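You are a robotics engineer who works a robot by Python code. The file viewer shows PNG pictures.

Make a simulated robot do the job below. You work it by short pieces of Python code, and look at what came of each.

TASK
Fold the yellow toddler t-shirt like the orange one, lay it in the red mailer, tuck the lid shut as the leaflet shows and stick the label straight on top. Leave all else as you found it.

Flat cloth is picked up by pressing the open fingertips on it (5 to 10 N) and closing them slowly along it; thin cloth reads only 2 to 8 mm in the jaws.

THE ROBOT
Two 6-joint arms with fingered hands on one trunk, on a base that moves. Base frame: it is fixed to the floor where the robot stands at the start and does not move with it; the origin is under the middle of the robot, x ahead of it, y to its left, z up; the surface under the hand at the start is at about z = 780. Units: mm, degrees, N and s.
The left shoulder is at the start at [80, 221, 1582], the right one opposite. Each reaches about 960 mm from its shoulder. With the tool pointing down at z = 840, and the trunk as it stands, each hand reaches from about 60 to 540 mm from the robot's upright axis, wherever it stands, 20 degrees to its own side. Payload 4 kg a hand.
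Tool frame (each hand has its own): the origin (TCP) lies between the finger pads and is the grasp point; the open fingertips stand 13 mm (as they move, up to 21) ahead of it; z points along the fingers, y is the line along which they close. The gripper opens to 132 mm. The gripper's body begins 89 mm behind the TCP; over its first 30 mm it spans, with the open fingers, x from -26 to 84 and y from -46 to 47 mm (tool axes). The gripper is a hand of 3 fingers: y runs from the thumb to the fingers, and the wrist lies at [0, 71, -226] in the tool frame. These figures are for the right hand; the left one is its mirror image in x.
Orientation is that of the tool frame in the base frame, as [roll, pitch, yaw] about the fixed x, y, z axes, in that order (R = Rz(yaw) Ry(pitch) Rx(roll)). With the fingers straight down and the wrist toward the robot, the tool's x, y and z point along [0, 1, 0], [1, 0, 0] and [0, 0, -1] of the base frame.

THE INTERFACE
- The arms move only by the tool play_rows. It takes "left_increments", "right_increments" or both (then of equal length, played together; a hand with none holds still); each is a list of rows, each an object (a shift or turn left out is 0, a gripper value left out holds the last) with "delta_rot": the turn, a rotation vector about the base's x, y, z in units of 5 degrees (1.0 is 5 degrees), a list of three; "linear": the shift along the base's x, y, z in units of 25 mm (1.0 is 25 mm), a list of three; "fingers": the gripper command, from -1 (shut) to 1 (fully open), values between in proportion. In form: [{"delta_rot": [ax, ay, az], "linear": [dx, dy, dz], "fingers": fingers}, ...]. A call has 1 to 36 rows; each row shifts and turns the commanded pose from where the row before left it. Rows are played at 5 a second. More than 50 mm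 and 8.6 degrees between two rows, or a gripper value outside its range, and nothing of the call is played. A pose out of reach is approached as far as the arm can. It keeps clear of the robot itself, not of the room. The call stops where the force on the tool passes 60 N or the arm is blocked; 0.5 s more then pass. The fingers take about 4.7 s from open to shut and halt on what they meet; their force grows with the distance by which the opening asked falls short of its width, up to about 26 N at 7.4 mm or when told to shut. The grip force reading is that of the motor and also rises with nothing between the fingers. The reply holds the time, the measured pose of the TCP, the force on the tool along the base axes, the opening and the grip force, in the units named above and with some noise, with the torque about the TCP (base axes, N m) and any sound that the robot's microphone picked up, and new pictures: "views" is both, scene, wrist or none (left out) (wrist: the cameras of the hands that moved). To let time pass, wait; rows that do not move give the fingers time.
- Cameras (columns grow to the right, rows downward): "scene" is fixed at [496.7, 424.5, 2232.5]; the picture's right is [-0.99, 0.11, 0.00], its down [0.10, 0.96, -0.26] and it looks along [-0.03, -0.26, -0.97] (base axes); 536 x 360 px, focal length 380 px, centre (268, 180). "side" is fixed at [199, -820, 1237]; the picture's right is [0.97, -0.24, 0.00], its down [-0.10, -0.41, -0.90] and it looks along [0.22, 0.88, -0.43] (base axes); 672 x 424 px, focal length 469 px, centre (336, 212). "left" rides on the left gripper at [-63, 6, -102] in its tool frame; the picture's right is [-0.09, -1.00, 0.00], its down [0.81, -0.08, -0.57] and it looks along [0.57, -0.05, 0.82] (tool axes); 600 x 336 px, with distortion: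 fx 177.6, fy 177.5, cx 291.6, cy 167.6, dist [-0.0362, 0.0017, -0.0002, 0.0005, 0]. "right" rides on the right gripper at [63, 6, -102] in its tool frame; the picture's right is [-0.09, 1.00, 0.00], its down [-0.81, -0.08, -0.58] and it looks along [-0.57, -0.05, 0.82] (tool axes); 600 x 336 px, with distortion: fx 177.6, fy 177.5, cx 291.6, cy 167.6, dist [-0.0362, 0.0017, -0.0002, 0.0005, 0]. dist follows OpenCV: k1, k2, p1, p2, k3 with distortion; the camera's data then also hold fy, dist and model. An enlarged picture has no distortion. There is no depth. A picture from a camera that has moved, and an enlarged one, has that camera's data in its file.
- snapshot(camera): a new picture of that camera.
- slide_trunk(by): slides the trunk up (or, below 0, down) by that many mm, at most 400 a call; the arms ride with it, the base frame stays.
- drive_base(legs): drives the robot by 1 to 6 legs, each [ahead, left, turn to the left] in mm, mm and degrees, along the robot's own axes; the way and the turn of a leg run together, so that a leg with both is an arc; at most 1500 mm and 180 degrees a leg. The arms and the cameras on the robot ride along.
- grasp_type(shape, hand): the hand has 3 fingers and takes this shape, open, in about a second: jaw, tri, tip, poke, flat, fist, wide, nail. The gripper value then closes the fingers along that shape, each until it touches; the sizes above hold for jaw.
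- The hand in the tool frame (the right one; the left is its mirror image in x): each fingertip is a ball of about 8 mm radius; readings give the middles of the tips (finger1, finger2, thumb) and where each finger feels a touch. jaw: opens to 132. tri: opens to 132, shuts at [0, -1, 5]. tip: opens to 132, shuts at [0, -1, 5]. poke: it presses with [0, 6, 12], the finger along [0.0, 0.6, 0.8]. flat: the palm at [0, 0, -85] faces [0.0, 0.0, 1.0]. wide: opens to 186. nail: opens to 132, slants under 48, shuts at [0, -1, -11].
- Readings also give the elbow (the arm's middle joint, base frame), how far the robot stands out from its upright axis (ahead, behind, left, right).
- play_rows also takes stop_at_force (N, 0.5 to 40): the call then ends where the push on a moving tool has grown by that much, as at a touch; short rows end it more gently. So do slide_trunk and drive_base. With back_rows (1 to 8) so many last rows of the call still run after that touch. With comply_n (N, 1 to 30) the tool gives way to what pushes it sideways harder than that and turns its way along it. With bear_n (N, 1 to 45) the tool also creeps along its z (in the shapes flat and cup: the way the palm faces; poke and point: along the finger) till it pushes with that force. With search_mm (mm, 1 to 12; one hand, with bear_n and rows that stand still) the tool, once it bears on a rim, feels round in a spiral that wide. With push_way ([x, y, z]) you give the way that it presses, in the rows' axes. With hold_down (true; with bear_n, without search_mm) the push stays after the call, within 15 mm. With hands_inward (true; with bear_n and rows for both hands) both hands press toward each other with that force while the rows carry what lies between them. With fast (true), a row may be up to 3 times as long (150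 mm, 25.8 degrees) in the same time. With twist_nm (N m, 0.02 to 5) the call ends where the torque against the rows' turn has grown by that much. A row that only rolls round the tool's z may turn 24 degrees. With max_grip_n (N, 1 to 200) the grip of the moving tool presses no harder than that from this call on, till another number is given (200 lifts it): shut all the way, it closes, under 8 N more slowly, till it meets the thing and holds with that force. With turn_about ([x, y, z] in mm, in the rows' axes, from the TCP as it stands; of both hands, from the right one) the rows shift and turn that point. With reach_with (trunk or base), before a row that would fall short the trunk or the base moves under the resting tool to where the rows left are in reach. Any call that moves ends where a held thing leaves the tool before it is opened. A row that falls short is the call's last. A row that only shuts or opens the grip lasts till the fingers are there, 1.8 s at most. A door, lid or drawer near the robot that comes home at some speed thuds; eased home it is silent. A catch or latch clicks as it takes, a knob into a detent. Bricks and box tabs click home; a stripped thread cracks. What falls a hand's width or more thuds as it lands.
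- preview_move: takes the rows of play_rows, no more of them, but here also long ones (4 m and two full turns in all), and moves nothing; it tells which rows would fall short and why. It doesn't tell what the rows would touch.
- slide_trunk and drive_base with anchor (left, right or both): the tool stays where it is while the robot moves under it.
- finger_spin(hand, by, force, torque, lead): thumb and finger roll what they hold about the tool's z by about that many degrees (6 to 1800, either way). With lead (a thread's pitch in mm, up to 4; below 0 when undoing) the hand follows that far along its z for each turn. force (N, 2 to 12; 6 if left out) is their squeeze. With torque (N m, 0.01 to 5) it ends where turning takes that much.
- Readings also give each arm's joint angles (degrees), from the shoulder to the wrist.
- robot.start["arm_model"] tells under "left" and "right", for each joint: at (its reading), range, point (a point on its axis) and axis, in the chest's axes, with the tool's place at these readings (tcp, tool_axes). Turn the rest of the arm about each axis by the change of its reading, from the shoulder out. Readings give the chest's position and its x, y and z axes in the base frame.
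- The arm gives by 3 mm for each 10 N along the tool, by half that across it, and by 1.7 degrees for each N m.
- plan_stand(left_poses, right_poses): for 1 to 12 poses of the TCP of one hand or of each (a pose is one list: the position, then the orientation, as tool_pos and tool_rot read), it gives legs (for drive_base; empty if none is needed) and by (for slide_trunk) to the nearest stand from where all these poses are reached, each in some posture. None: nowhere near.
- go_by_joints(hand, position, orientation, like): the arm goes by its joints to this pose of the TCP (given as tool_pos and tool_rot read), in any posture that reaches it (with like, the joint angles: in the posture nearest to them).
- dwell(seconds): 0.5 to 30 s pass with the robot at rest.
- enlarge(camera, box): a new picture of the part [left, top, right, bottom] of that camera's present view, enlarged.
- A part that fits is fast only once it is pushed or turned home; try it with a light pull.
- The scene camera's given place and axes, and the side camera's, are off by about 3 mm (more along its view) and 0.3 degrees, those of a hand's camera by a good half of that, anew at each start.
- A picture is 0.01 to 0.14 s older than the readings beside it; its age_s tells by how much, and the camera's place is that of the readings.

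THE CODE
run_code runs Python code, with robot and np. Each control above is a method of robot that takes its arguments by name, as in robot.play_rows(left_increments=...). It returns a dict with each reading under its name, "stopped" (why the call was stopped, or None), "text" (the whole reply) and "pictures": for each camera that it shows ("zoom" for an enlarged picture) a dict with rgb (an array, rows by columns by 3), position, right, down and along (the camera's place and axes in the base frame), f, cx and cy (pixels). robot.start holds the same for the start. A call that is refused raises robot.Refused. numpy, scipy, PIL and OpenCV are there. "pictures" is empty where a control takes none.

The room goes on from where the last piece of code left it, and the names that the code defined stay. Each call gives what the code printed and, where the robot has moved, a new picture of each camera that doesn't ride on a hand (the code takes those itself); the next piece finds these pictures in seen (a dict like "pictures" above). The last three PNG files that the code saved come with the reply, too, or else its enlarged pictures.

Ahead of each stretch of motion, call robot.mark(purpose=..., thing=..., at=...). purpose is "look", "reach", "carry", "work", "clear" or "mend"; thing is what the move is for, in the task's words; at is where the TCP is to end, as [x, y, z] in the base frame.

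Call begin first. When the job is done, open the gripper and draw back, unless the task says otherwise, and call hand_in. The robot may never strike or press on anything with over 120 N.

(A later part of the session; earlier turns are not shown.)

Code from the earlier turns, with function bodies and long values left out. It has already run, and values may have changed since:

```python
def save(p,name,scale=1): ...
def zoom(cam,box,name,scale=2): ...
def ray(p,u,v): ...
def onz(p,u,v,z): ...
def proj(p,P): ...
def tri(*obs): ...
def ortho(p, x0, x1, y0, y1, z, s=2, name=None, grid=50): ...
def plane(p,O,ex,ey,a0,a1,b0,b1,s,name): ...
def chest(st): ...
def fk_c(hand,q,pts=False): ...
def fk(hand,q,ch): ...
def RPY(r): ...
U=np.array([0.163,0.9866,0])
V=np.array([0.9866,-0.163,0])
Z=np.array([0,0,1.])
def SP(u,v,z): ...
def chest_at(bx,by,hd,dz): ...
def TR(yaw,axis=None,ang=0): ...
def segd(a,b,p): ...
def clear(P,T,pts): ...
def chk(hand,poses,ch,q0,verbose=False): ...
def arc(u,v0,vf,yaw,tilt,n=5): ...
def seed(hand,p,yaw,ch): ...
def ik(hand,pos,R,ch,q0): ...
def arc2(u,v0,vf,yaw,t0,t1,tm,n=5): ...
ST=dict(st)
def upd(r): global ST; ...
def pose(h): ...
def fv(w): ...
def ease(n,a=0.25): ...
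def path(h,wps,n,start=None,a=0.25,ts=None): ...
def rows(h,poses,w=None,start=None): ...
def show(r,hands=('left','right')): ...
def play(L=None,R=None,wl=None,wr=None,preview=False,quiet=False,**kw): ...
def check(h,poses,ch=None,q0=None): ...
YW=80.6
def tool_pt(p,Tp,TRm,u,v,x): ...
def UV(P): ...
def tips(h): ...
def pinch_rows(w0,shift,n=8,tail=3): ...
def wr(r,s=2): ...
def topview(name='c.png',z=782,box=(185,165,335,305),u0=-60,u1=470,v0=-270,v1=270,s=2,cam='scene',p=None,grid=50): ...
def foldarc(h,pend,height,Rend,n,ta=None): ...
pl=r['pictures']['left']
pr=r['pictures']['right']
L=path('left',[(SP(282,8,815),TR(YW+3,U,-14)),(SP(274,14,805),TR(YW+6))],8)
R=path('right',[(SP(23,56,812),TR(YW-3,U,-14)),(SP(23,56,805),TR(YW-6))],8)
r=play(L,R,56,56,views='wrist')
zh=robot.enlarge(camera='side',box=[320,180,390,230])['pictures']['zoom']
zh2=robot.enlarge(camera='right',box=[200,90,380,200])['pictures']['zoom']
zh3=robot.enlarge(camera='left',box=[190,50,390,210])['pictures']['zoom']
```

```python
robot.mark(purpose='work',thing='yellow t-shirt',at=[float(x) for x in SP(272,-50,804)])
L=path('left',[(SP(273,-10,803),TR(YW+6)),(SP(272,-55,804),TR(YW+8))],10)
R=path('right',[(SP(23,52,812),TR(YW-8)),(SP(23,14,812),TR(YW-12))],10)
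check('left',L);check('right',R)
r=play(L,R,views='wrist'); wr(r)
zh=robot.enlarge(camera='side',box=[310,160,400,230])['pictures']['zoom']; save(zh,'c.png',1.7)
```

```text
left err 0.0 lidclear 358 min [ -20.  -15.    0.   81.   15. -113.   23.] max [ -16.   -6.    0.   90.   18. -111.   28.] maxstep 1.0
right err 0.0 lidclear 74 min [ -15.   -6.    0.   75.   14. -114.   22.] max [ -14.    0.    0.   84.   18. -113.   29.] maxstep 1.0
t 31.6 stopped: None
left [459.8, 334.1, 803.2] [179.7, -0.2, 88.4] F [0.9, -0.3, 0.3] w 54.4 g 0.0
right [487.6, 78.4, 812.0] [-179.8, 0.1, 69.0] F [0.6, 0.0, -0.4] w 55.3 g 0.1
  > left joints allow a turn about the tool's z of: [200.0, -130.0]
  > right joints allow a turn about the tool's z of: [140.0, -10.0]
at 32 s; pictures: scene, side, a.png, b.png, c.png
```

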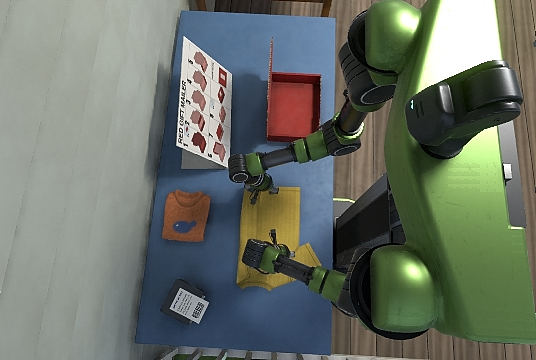

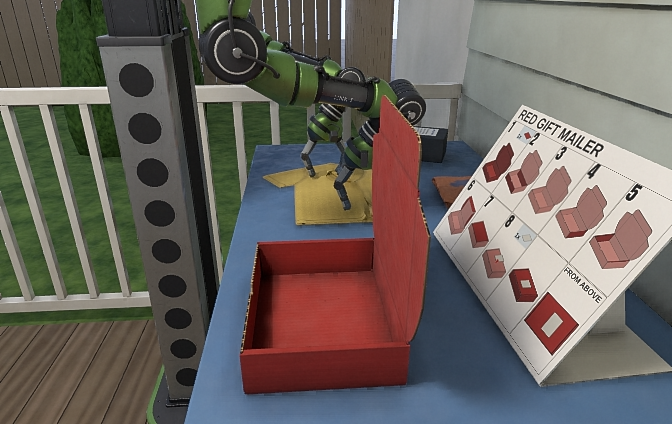

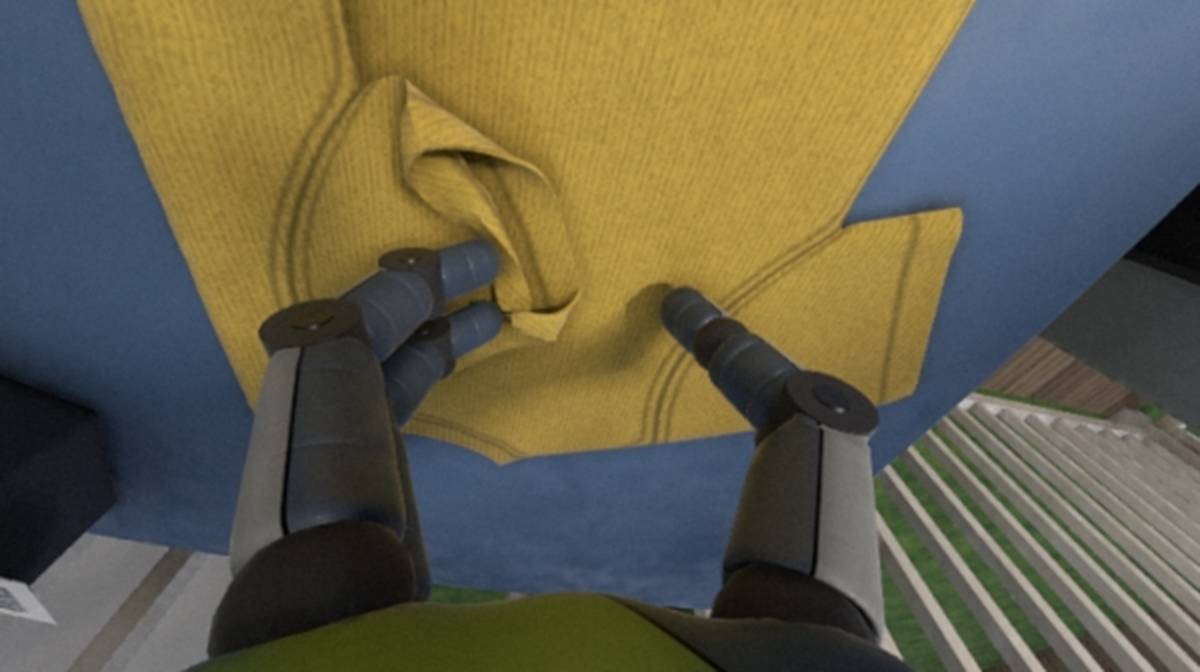

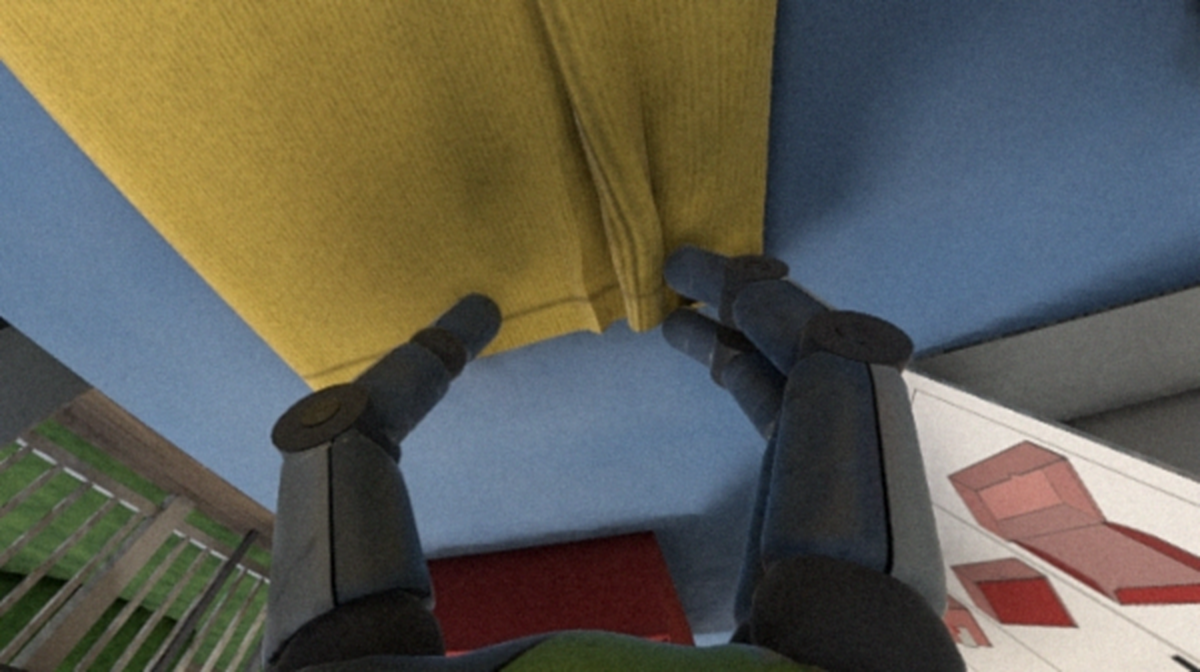

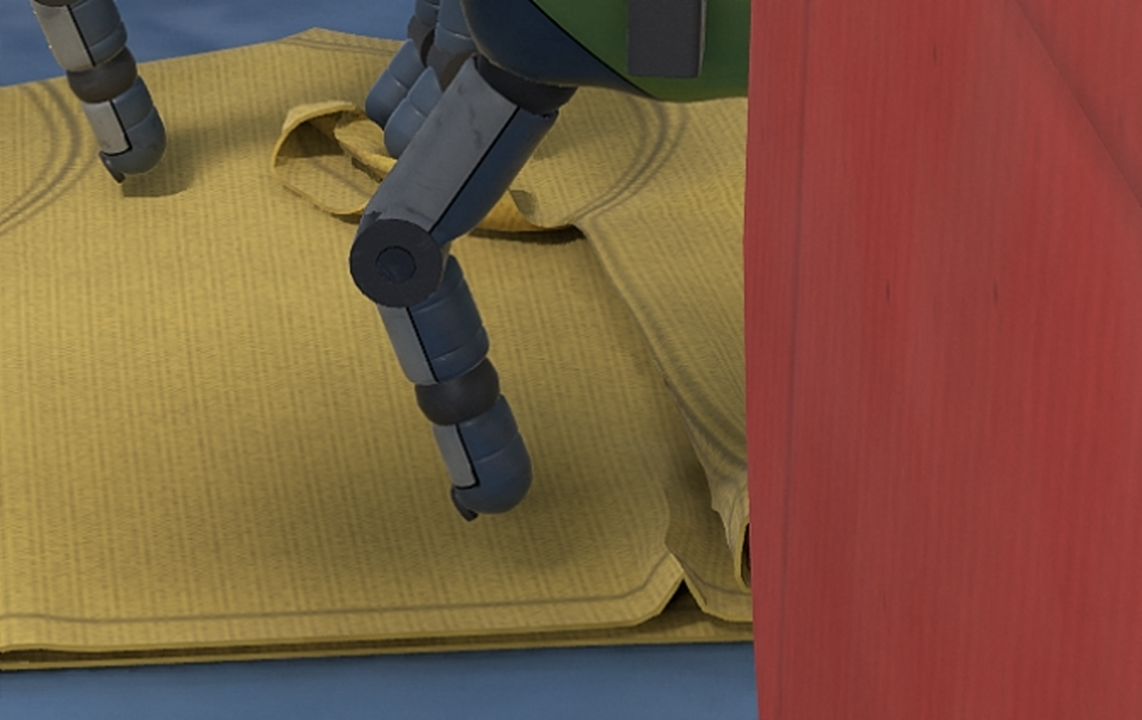

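```python
L=path('left',[(SP(272,-85,802),TR(YW+14)),(SP(274,-120,803),TR(YW+20))],10)
R=path('right',[(SP(23,6,804),TR(YW-12)),(SP(23,-42,803),TR(YW-12))],10)
check('left',L);check('right',R)
r=play(L,R,views='wrist'); wr(r); topview()
```

```text
left err 0.0 lidclear 359 min [ -22.  -25.    0.   90.   19. -110.   29.] max [ -20.  -15.    0.   97.   26. -103.   40.] maxstep 1.0
right err 0.0 lidclear 73 min [ -18.  -14.    0.   83.   18. -113.   29.] max [ -15.   -6.    0.   89.   20. -110.   31.] maxstep 1.0
t 34.1 stopped: None
left [395.6, 348.2, 803.6] [180.0, 0.3, 101.0] F [0.7, -0.1, 0.0] w 54.6 g 0.1
right [431.8, 86.8, 803.1] [179.7, 0.0, 68.4] F [0.6, 0.0, -0.1] w 55.4 g 0.0
  > left joints allow a turn about the tool's z of: [220.0, -100.0]
  > right joints allow a turn about the tool's z of: [130.0, -210.0]
at 34 s; pictures: scene, side, a.png, b.png, c.png
```

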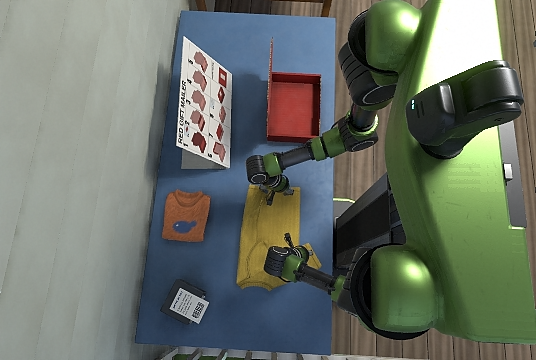

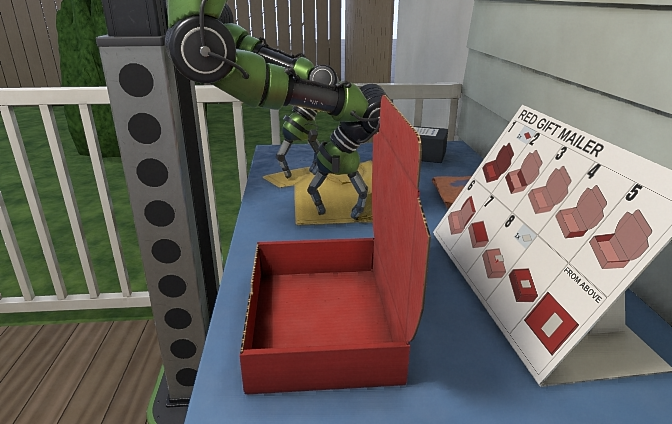

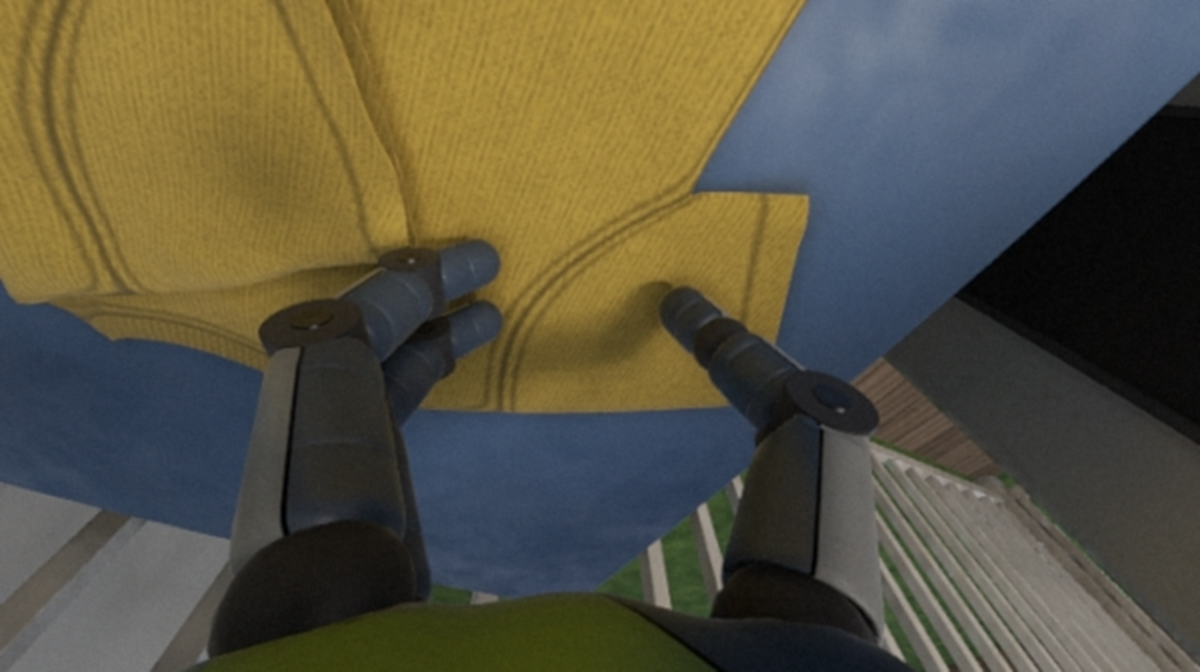

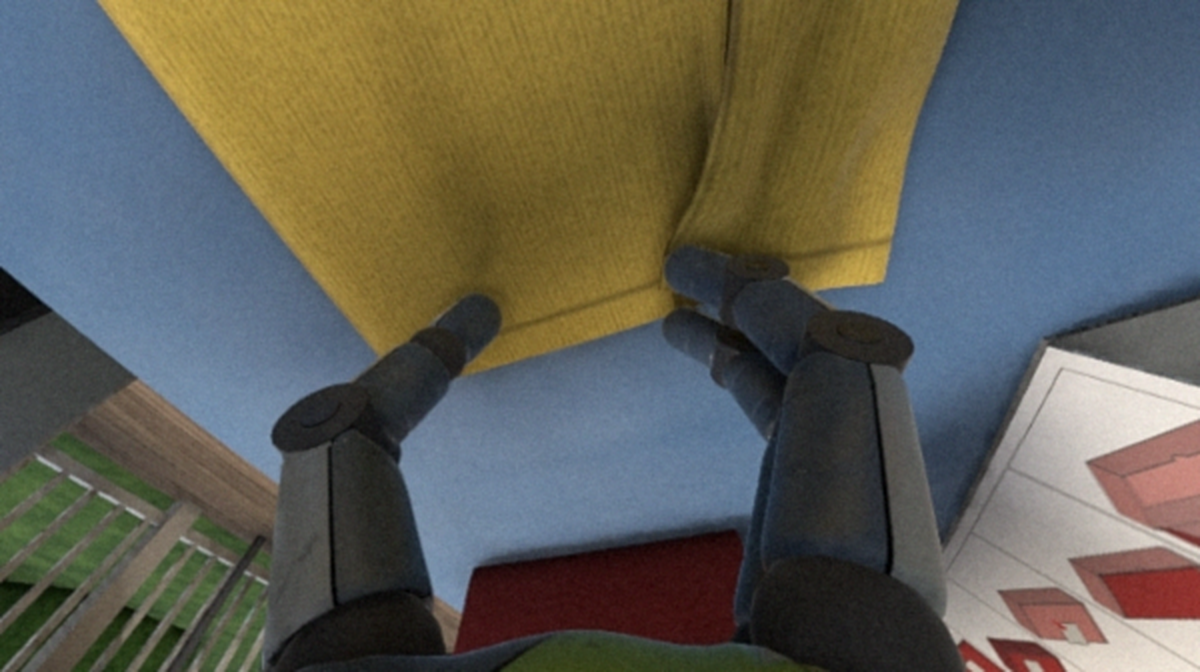

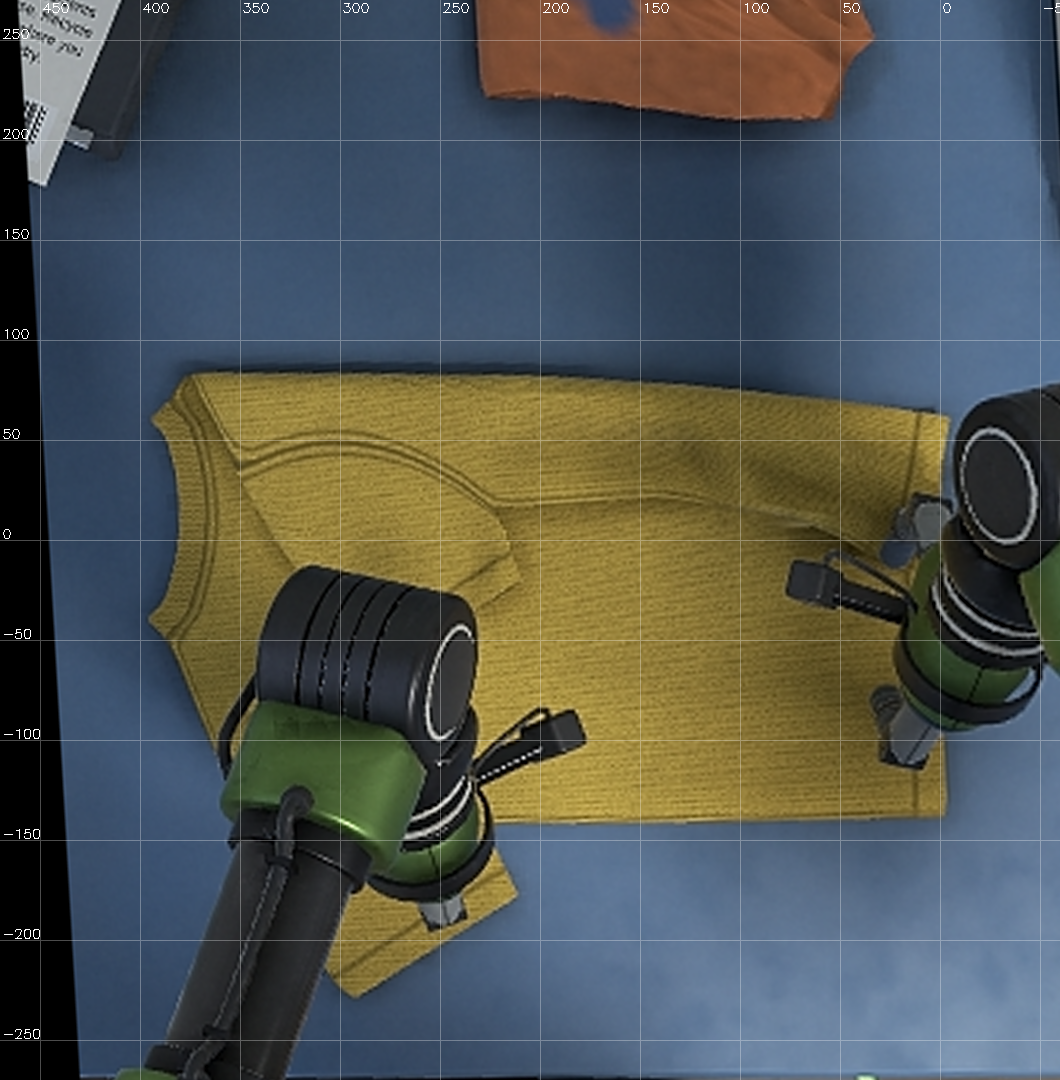

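```python
zh=robot.enlarge(camera='side',box=[310,175,390,230])['pictures']['zoom']; save(zh,'a.png',1.7)
zh2=robot.enlarge(camera='right',box=[280,40,480,190])['pictures']['zoom']; save(zh2,'b.png',2)
for h in ('left','right'): print(h,[UV(t) for t in tips(h)])
```

```text
left [array([276.2, -82.2, 798.8]), array([298.4, -91.1, 797.2]), array([ 261.7, -154.7,  799.1])]
right [array([ 26.6,  -4.1, 798.1]), array([  3.6,  -8.8, 798.3]), array([ 30.5, -78.4, 798.9])]
at 34 s; pictures: a.png, b.png
```

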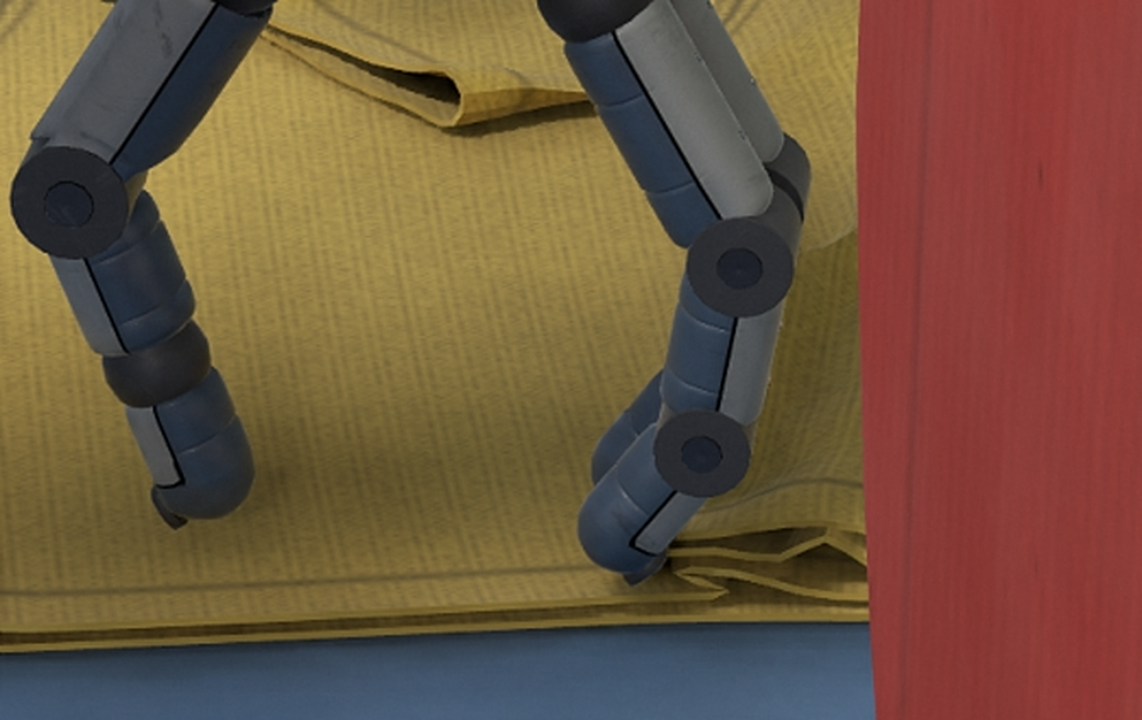

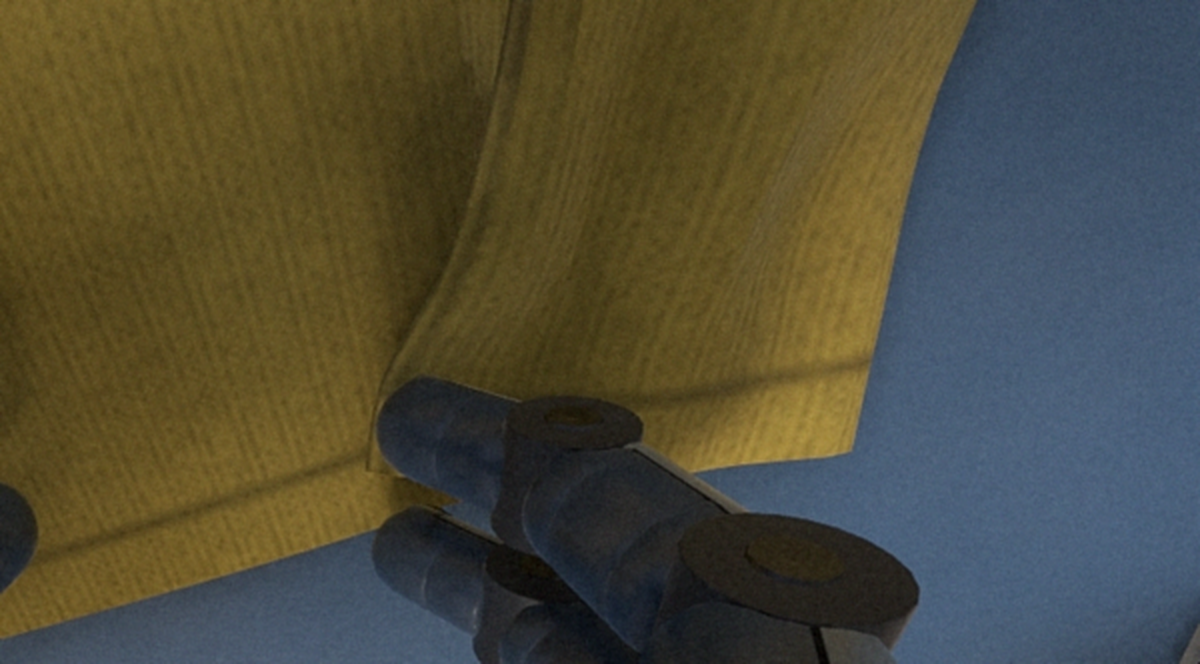

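```python
robot.mark(purpose='mend',thing='yellow t-shirt',at=[float(x) for x in SP(19,-4,802)])
R=path('right',[(SP(19,-4,802),TR(YW-12))],10)
r=play(None,R,views='wrist'); wr(r); topview()
zh=robot.enlarge(camera='side',box=[310,175,390,230])['pictures']['zoom']; save(zh,'a.png',1.7)
```

```text
t 36.6 stopped: None
left [395.8, 348.3, 803.5] [180.0, 0.3, 101.0] F [0.8, -0.3, 0.1] w 54.6 g 0.1
right [468.3, 76.4, 802.3] [179.7, 0.0, 68.5] F [0.0, 0.2, 0.1] w 55.4 g 0.0
  > right joints allow a turn about the tool's z of: [130.0, -200.0]
at 37 s; pictures: scene, side, b.png, c.png, a.png
```

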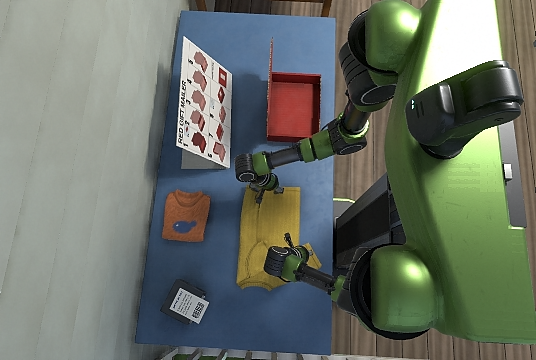

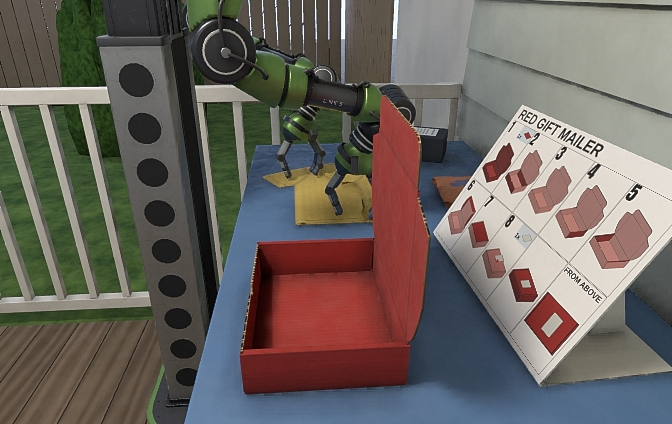

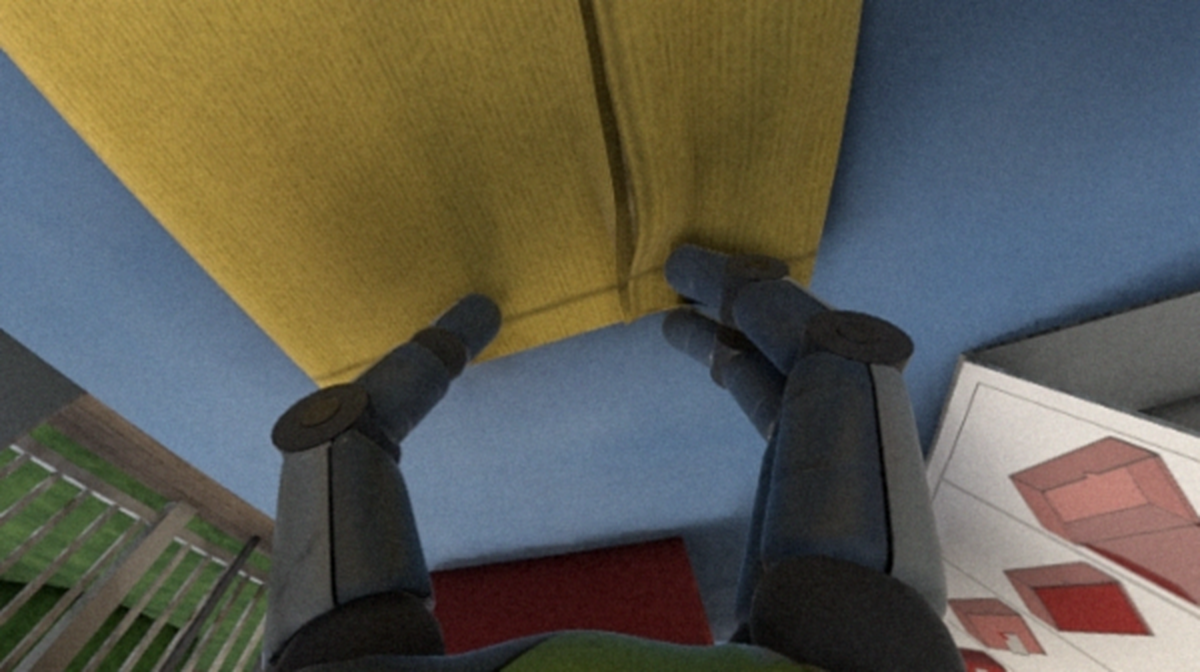

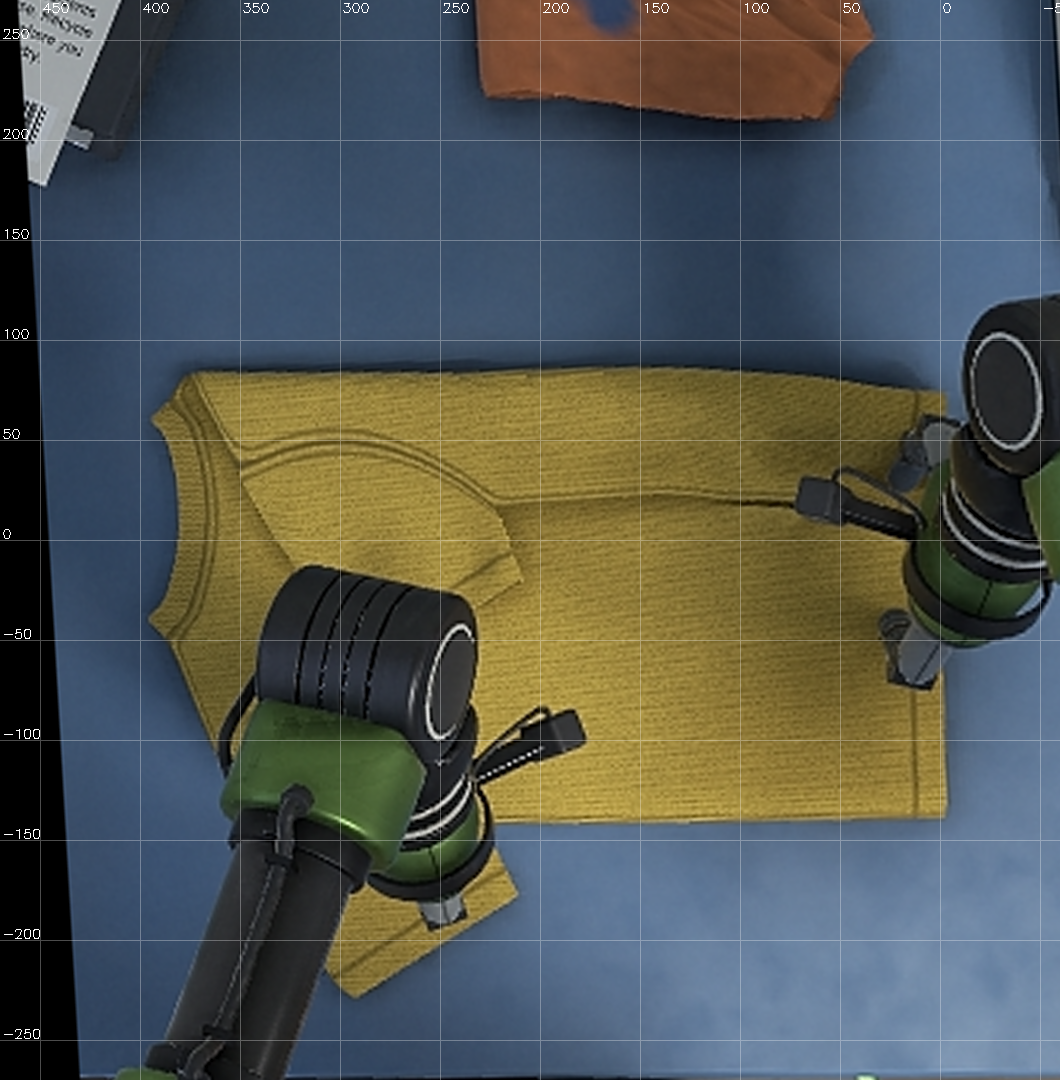

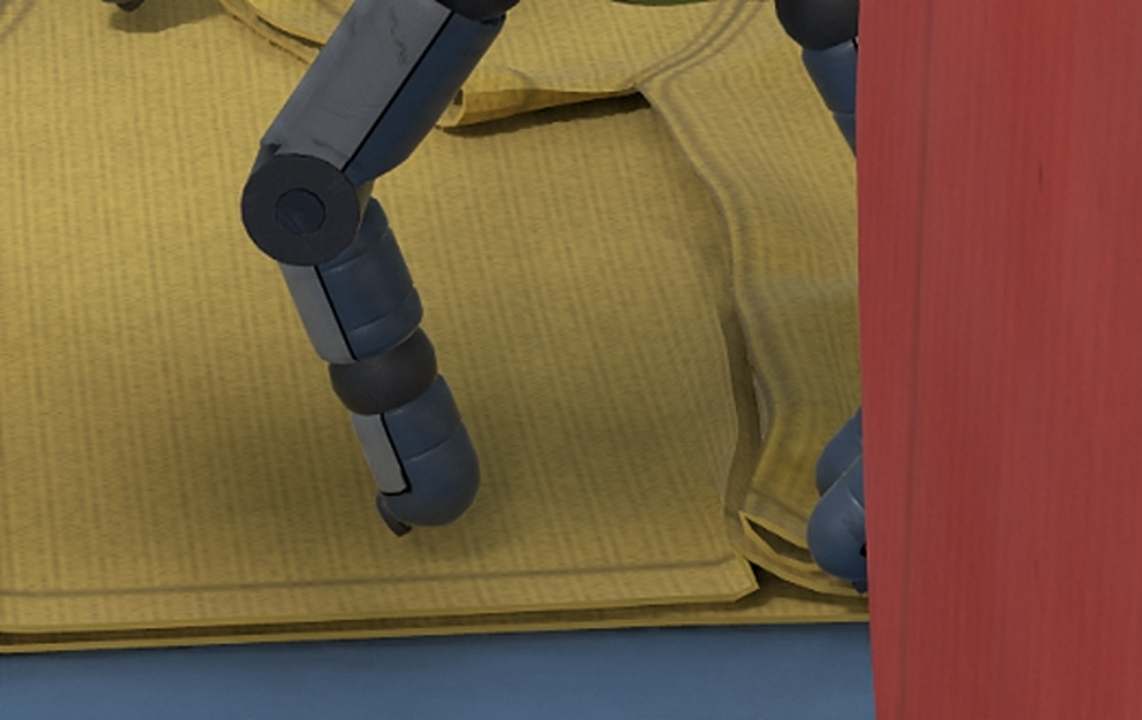

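```python
robot.mark(purpose='mend',thing='yellow t-shirt',at=[float(x) for x in SP(19,14,801)])
R=path('right',[(SP(19,14,801),TR(YW-12))],6)
r=play(None,R,quiet=True)
robot.mark(purpose='clear',thing='yellow t-shirt',at=[float(x) for x in SP(19,14,856)])
r=upd(robot.slide_trunk(by=55)); show(r)
topview()
save(robot.snapshot(camera='right')['pictures']['right'],'b.png',2)
zh=robot.enlarge(camera='side',box=[255,150,385,230])['pictures']['zoom']; save(zh,'a.png',1.7)
print(ST['trunk travel left (down, up)'],ST['chest position'])
```

```text
t 39.3 stopped: None
left [395.8, 347.8, 858.0] [180.0, 0.3, 101.0] F [0.3, 0.2, -0.4] w 54.6 g 0.1
right [486.1, 74.3, 855.4] [-179.7, 0.2, 68.4] F [0.4, -0.1, -0.2] w 55.4 g 0.0
[-834.0, 6.0] [192.1, 251.9, 1582.6]
at 39 s; pictures: scene, side, c.png, b.png, a.png
```

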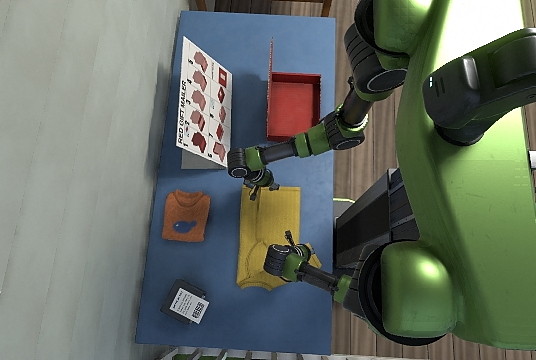

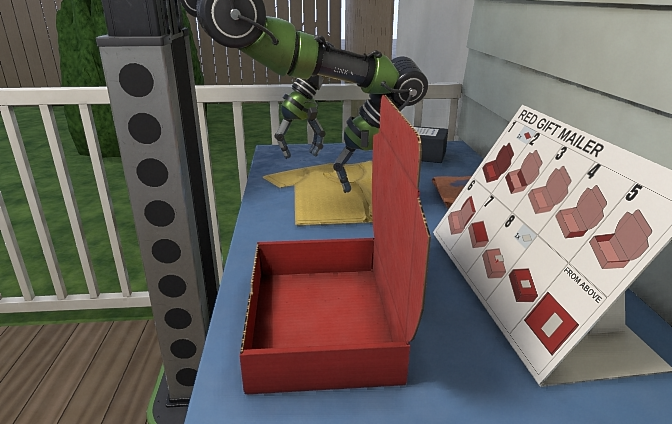

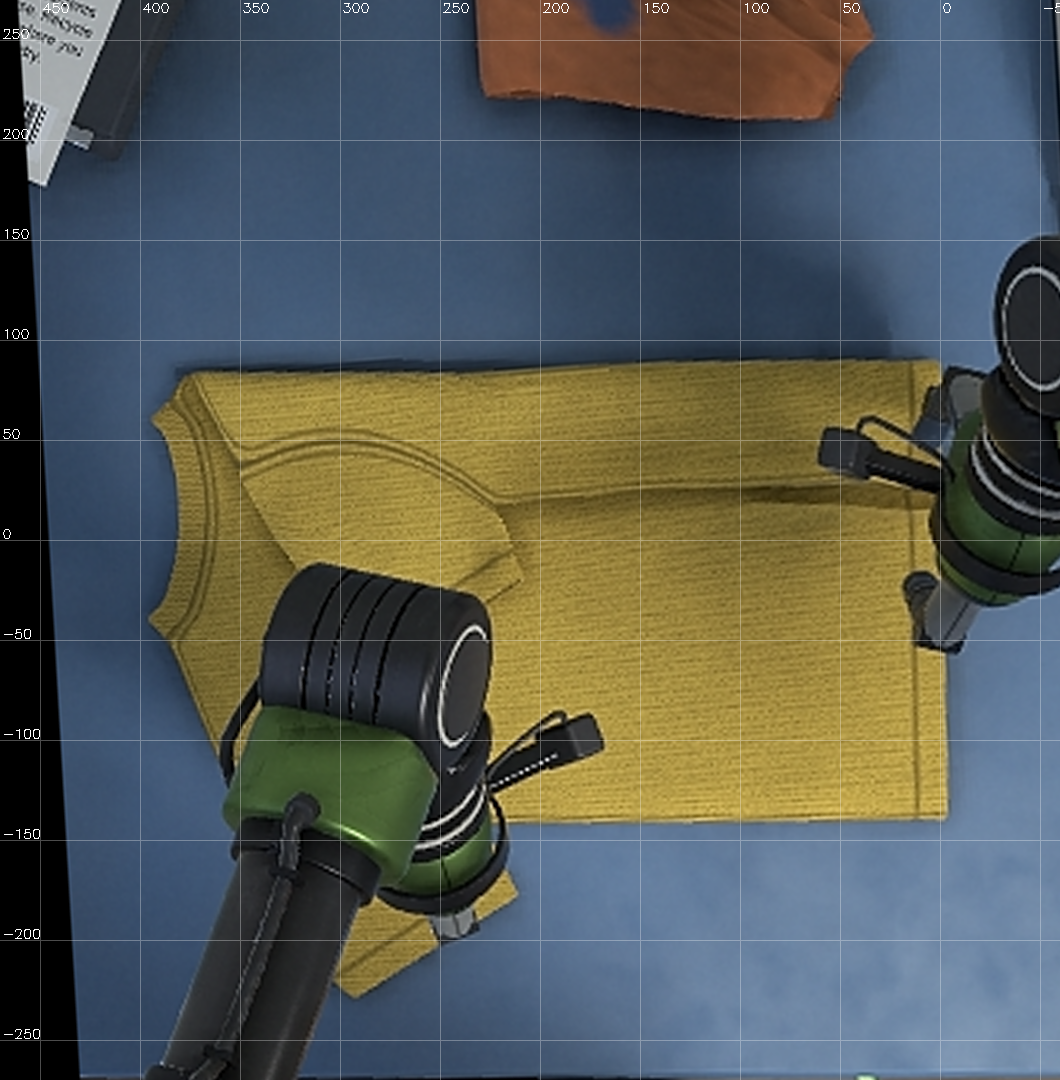

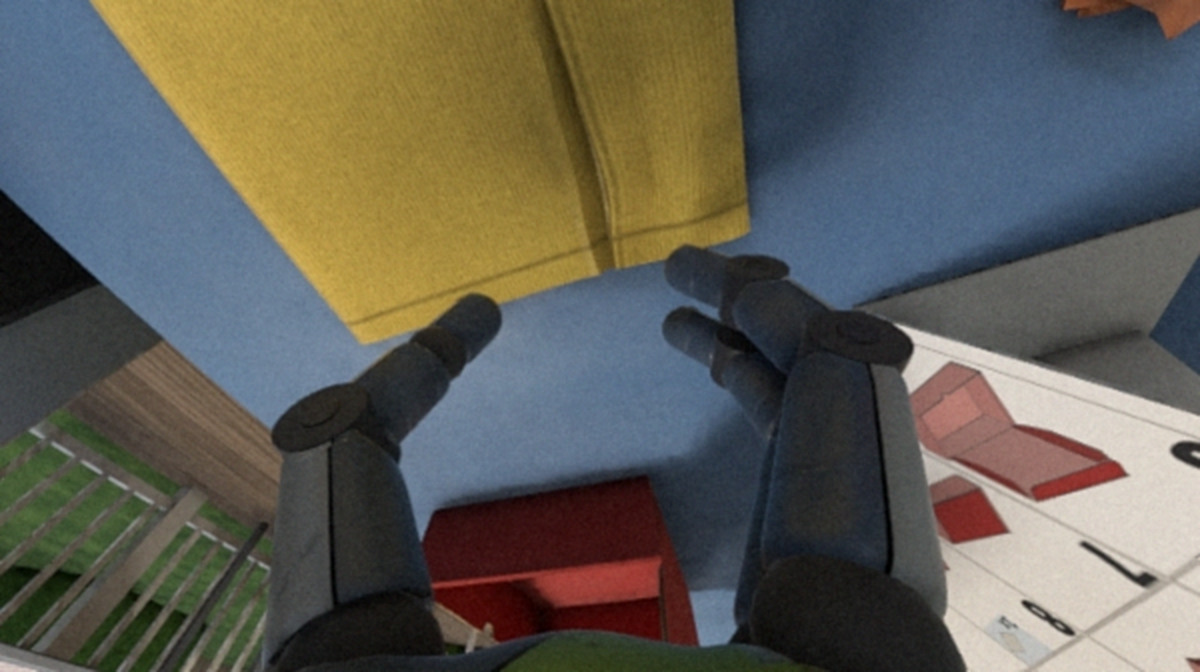

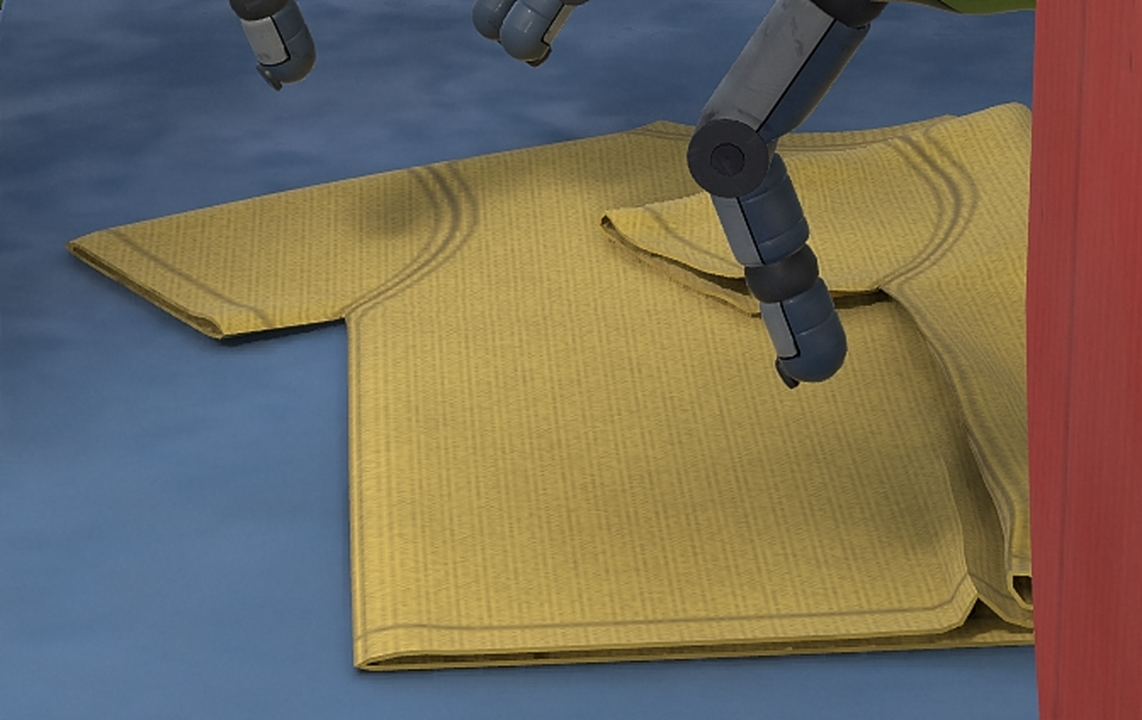

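```python
print('far sleeve tip',UV(onz(zh,605/1.7,218/1.7,792)),'near tip',UV(onz(zh,67/1.7,245/1.7,783)),'hem',UV(onz(zh,356/1.7,665/1.7,782)))
robot.mark(purpose='reach',thing='yellow t-shirt',at=[float(x) for x in SP(290,-202,796)])
L=path('left',[(SP(286,-192,825),TR(YW+6)),(SP(290,-202,800),TR(YW))],13)
R=path('right',[(SP(21,-95,828),TR(YW-3,U,-3)),(SP(20,-116,800),TR(YW))],13)
check('left',L);check('right',R)
r=play(L,R,21,21,preview=True)
if 'fall short' not in r['text']:
    r=play(L,R,21,21,views='wrist'); wr(r)
    for h in ('left','right'): print(h,[UV(t) for t in tips(h)])
```

```text
far sleeve tip [270.6 -64.3 792. ] near tip [ 284.  -228.8  783. ] hem [  -6.8 -140.5  782. ]
left err 0.0 lidclear 378 min [ -38.  -30.    0.   87.   23. -102.   32.] max [-22. -25.   0.  97.  26. -92.  39.] maxstep 2.0
right err 0.0 lidclear 94 min [ -27.  -20.    0.   81.   17. -111.   25.] max [-14.  -6.   0.  89.  18. -99.  28.] maxstep 3.0
every row is in reach
left fingertips at the last pose, as now bent (base frame): [[350.0, 359.0, 796.0], [354.0, 383.0, 795.0], [280.0, 383.0, 796.0]]
right fingertips at the last pose, as now bent (base frame): [[396.0, 102.0, 795.0], [392.0, 79.0, 795.0], [322.0, 102.0, 796.0]]
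t 42.5 stopped: None
left [317.0, 377.0, 800.9] [180.0, 0.1, 80.4] F [0.2, -0.4, 0.4] w 20.7 g 0.0
right [358.6, 96.5, 800.7] [180.0, -0.1, 80.6] F [0.1, 0.0, 0.5] w 21.4 g 0.1
  > left joints allow a turn about the tool's z of: [140.0, -100.0]
  > right joints allow a turn about the tool's z of: [120.0, -200.0]
left [array([ 278.2, -184.4,  796.4]), array([ 302.2, -185.1,  795.8]), array([ 290.8, -221.7,  797. ])]
right [array([ 32.2, -97.3, 795.6]), array([  8. , -97.9, 795.9]), array([  20.7, -135.4,  796.9])]
at 43 s; pictures: scene, side, a.png, b.png
```

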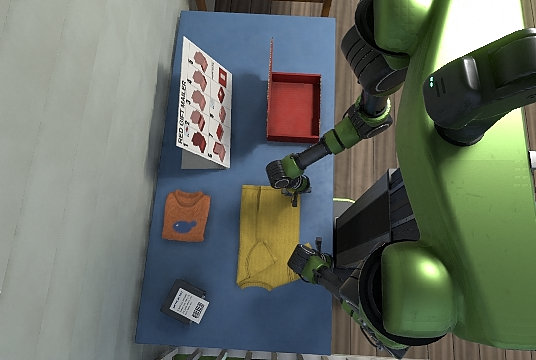

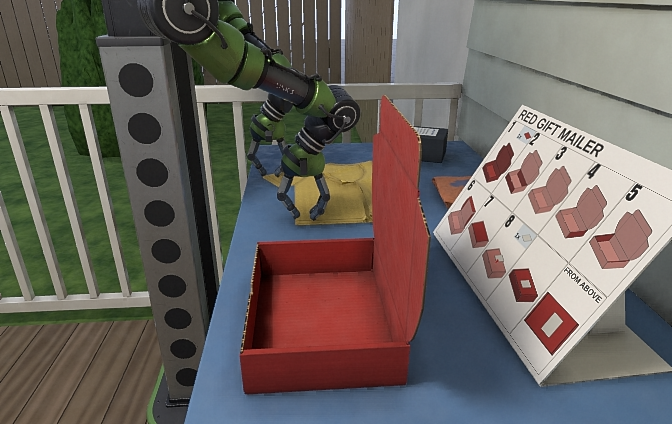

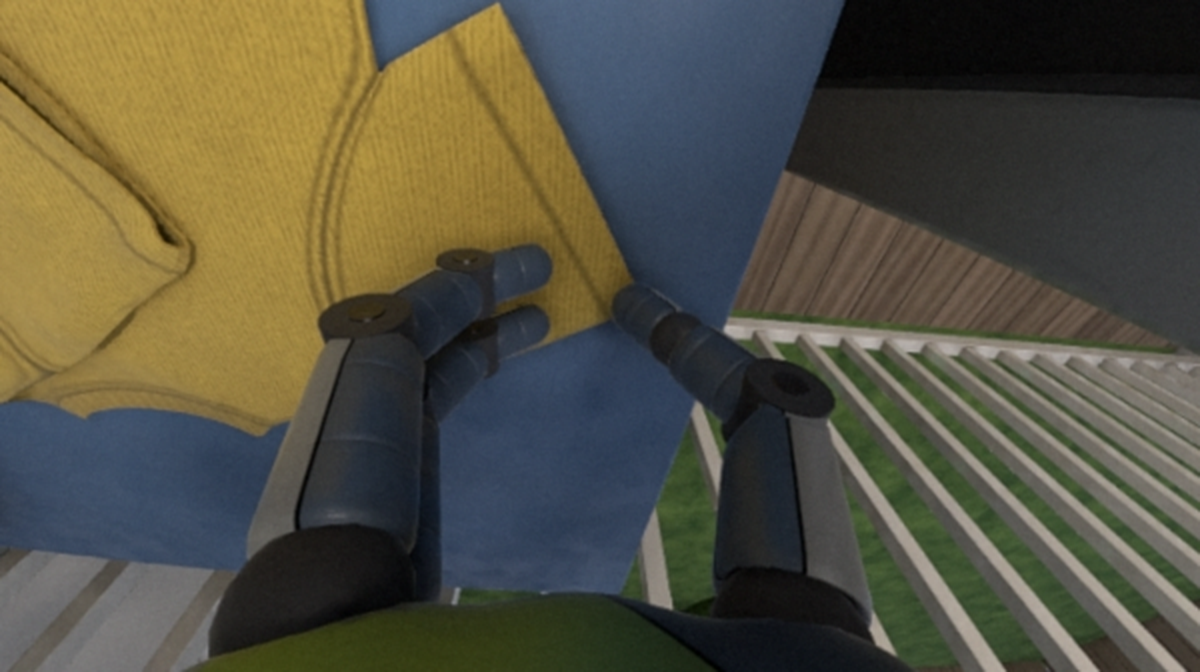

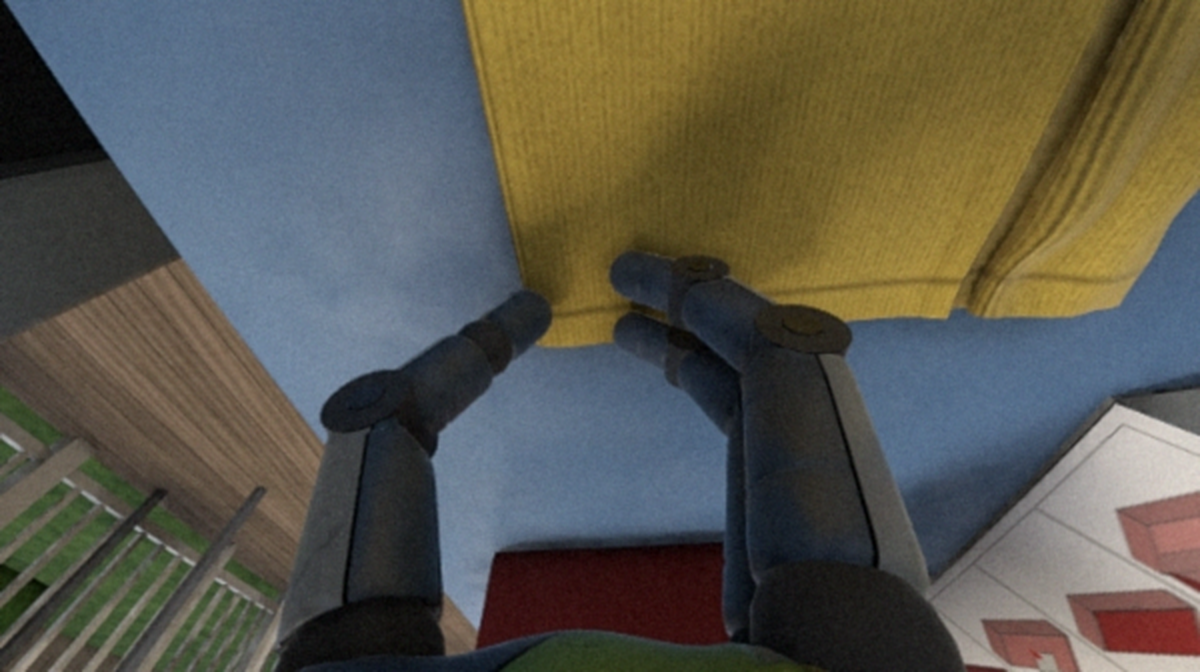

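```python
pl=r['pictures']['left']
c=UV(onz(pl,645/2,309/2,784)); print(c)
d=(np.array([c[0]-2,c[1]+7])-np.array([290.8,-221.7])); print(d); d=np.clip(d,-5,5)
dl=d[0]*U+d[1]*V-2*Z
r=upd(robot.play_rows(left_increments=[{'linear':[float(x) for x in dl/25]}]+[{'linear':[0,0,0]}]*4,right_increments=[{'linear':[0,0,-2/25]}]+[{'linear':[0,0,0]}]*4,bear_n=7)); show(r)
if min(ST['left_wrist_force'][2],ST['right_wrist_force'][2])>4.5:
    r=upd(robot.play_rows(left_increments=pinch_rows(21,14*V,7),right_increments=pinch_rows(21,14*V,7),bear_n=7,views='wrist')); show(r); wr(r)
    topview()
    for h in ('left','right'): print(h,[UV(t) for t in tips(h)])
```

```text
[ 297.1 -227.6  784. ]
[4.3 1.1]
t 44.2 stopped: None
left [319.0, 380.1, 795.8] [179.9, 0.2, 80.4] F [-0.5, -1.5, 8.2] w 20.2 g 0.0
right [358.5, 96.7, 795.6] [179.8, 0.0, 80.6] F [0.3, -1.2, 8.1] w 19.9 g 0.1
  > left_mean force: [-0.22, -0.99, 5.75]
  > right_mean force: [0.19, -0.79, 5.61]
  > left joints allow a turn about the tool's z of: [140.0, -100.0]
  > right joints allow a turn about the tool's z of: [120.0, -200.0]
t 46.5 stopped: None
left [331.8, 379.0, 790.9] [180.0, 0.2, 80.4] F [-2.3, 0.7, 7.9] w 5.8 g 25.9
right [372.0, 94.6, 792.7] [179.9, 0.0, 80.7] F [-1.5, 0.0, 7.2] w 8.3 g 25.9
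  > left_mean force: [-2.36, 0.27, 7.59]
  > right_mean force: [-1.94, 0.81, 7.41]
  > left joints allow a turn about the tool's z of: [160.0, -110.0]
  > right joints allow a turn about the tool's z of: [130.0, -200.0]
left [array([ 283. , -186.4,  790. ]), array([ 306.5, -185.8,  789.3]), array([ 295.1, -189.4,  792.1])]
right [array([ 32.3, -96.5, 790.4]), array([  8.5, -95.7, 790.2]), array([  20.8, -105.9,  792.6])]
at 46 s; pictures: scene, side, a.png, b.png, c.png
```

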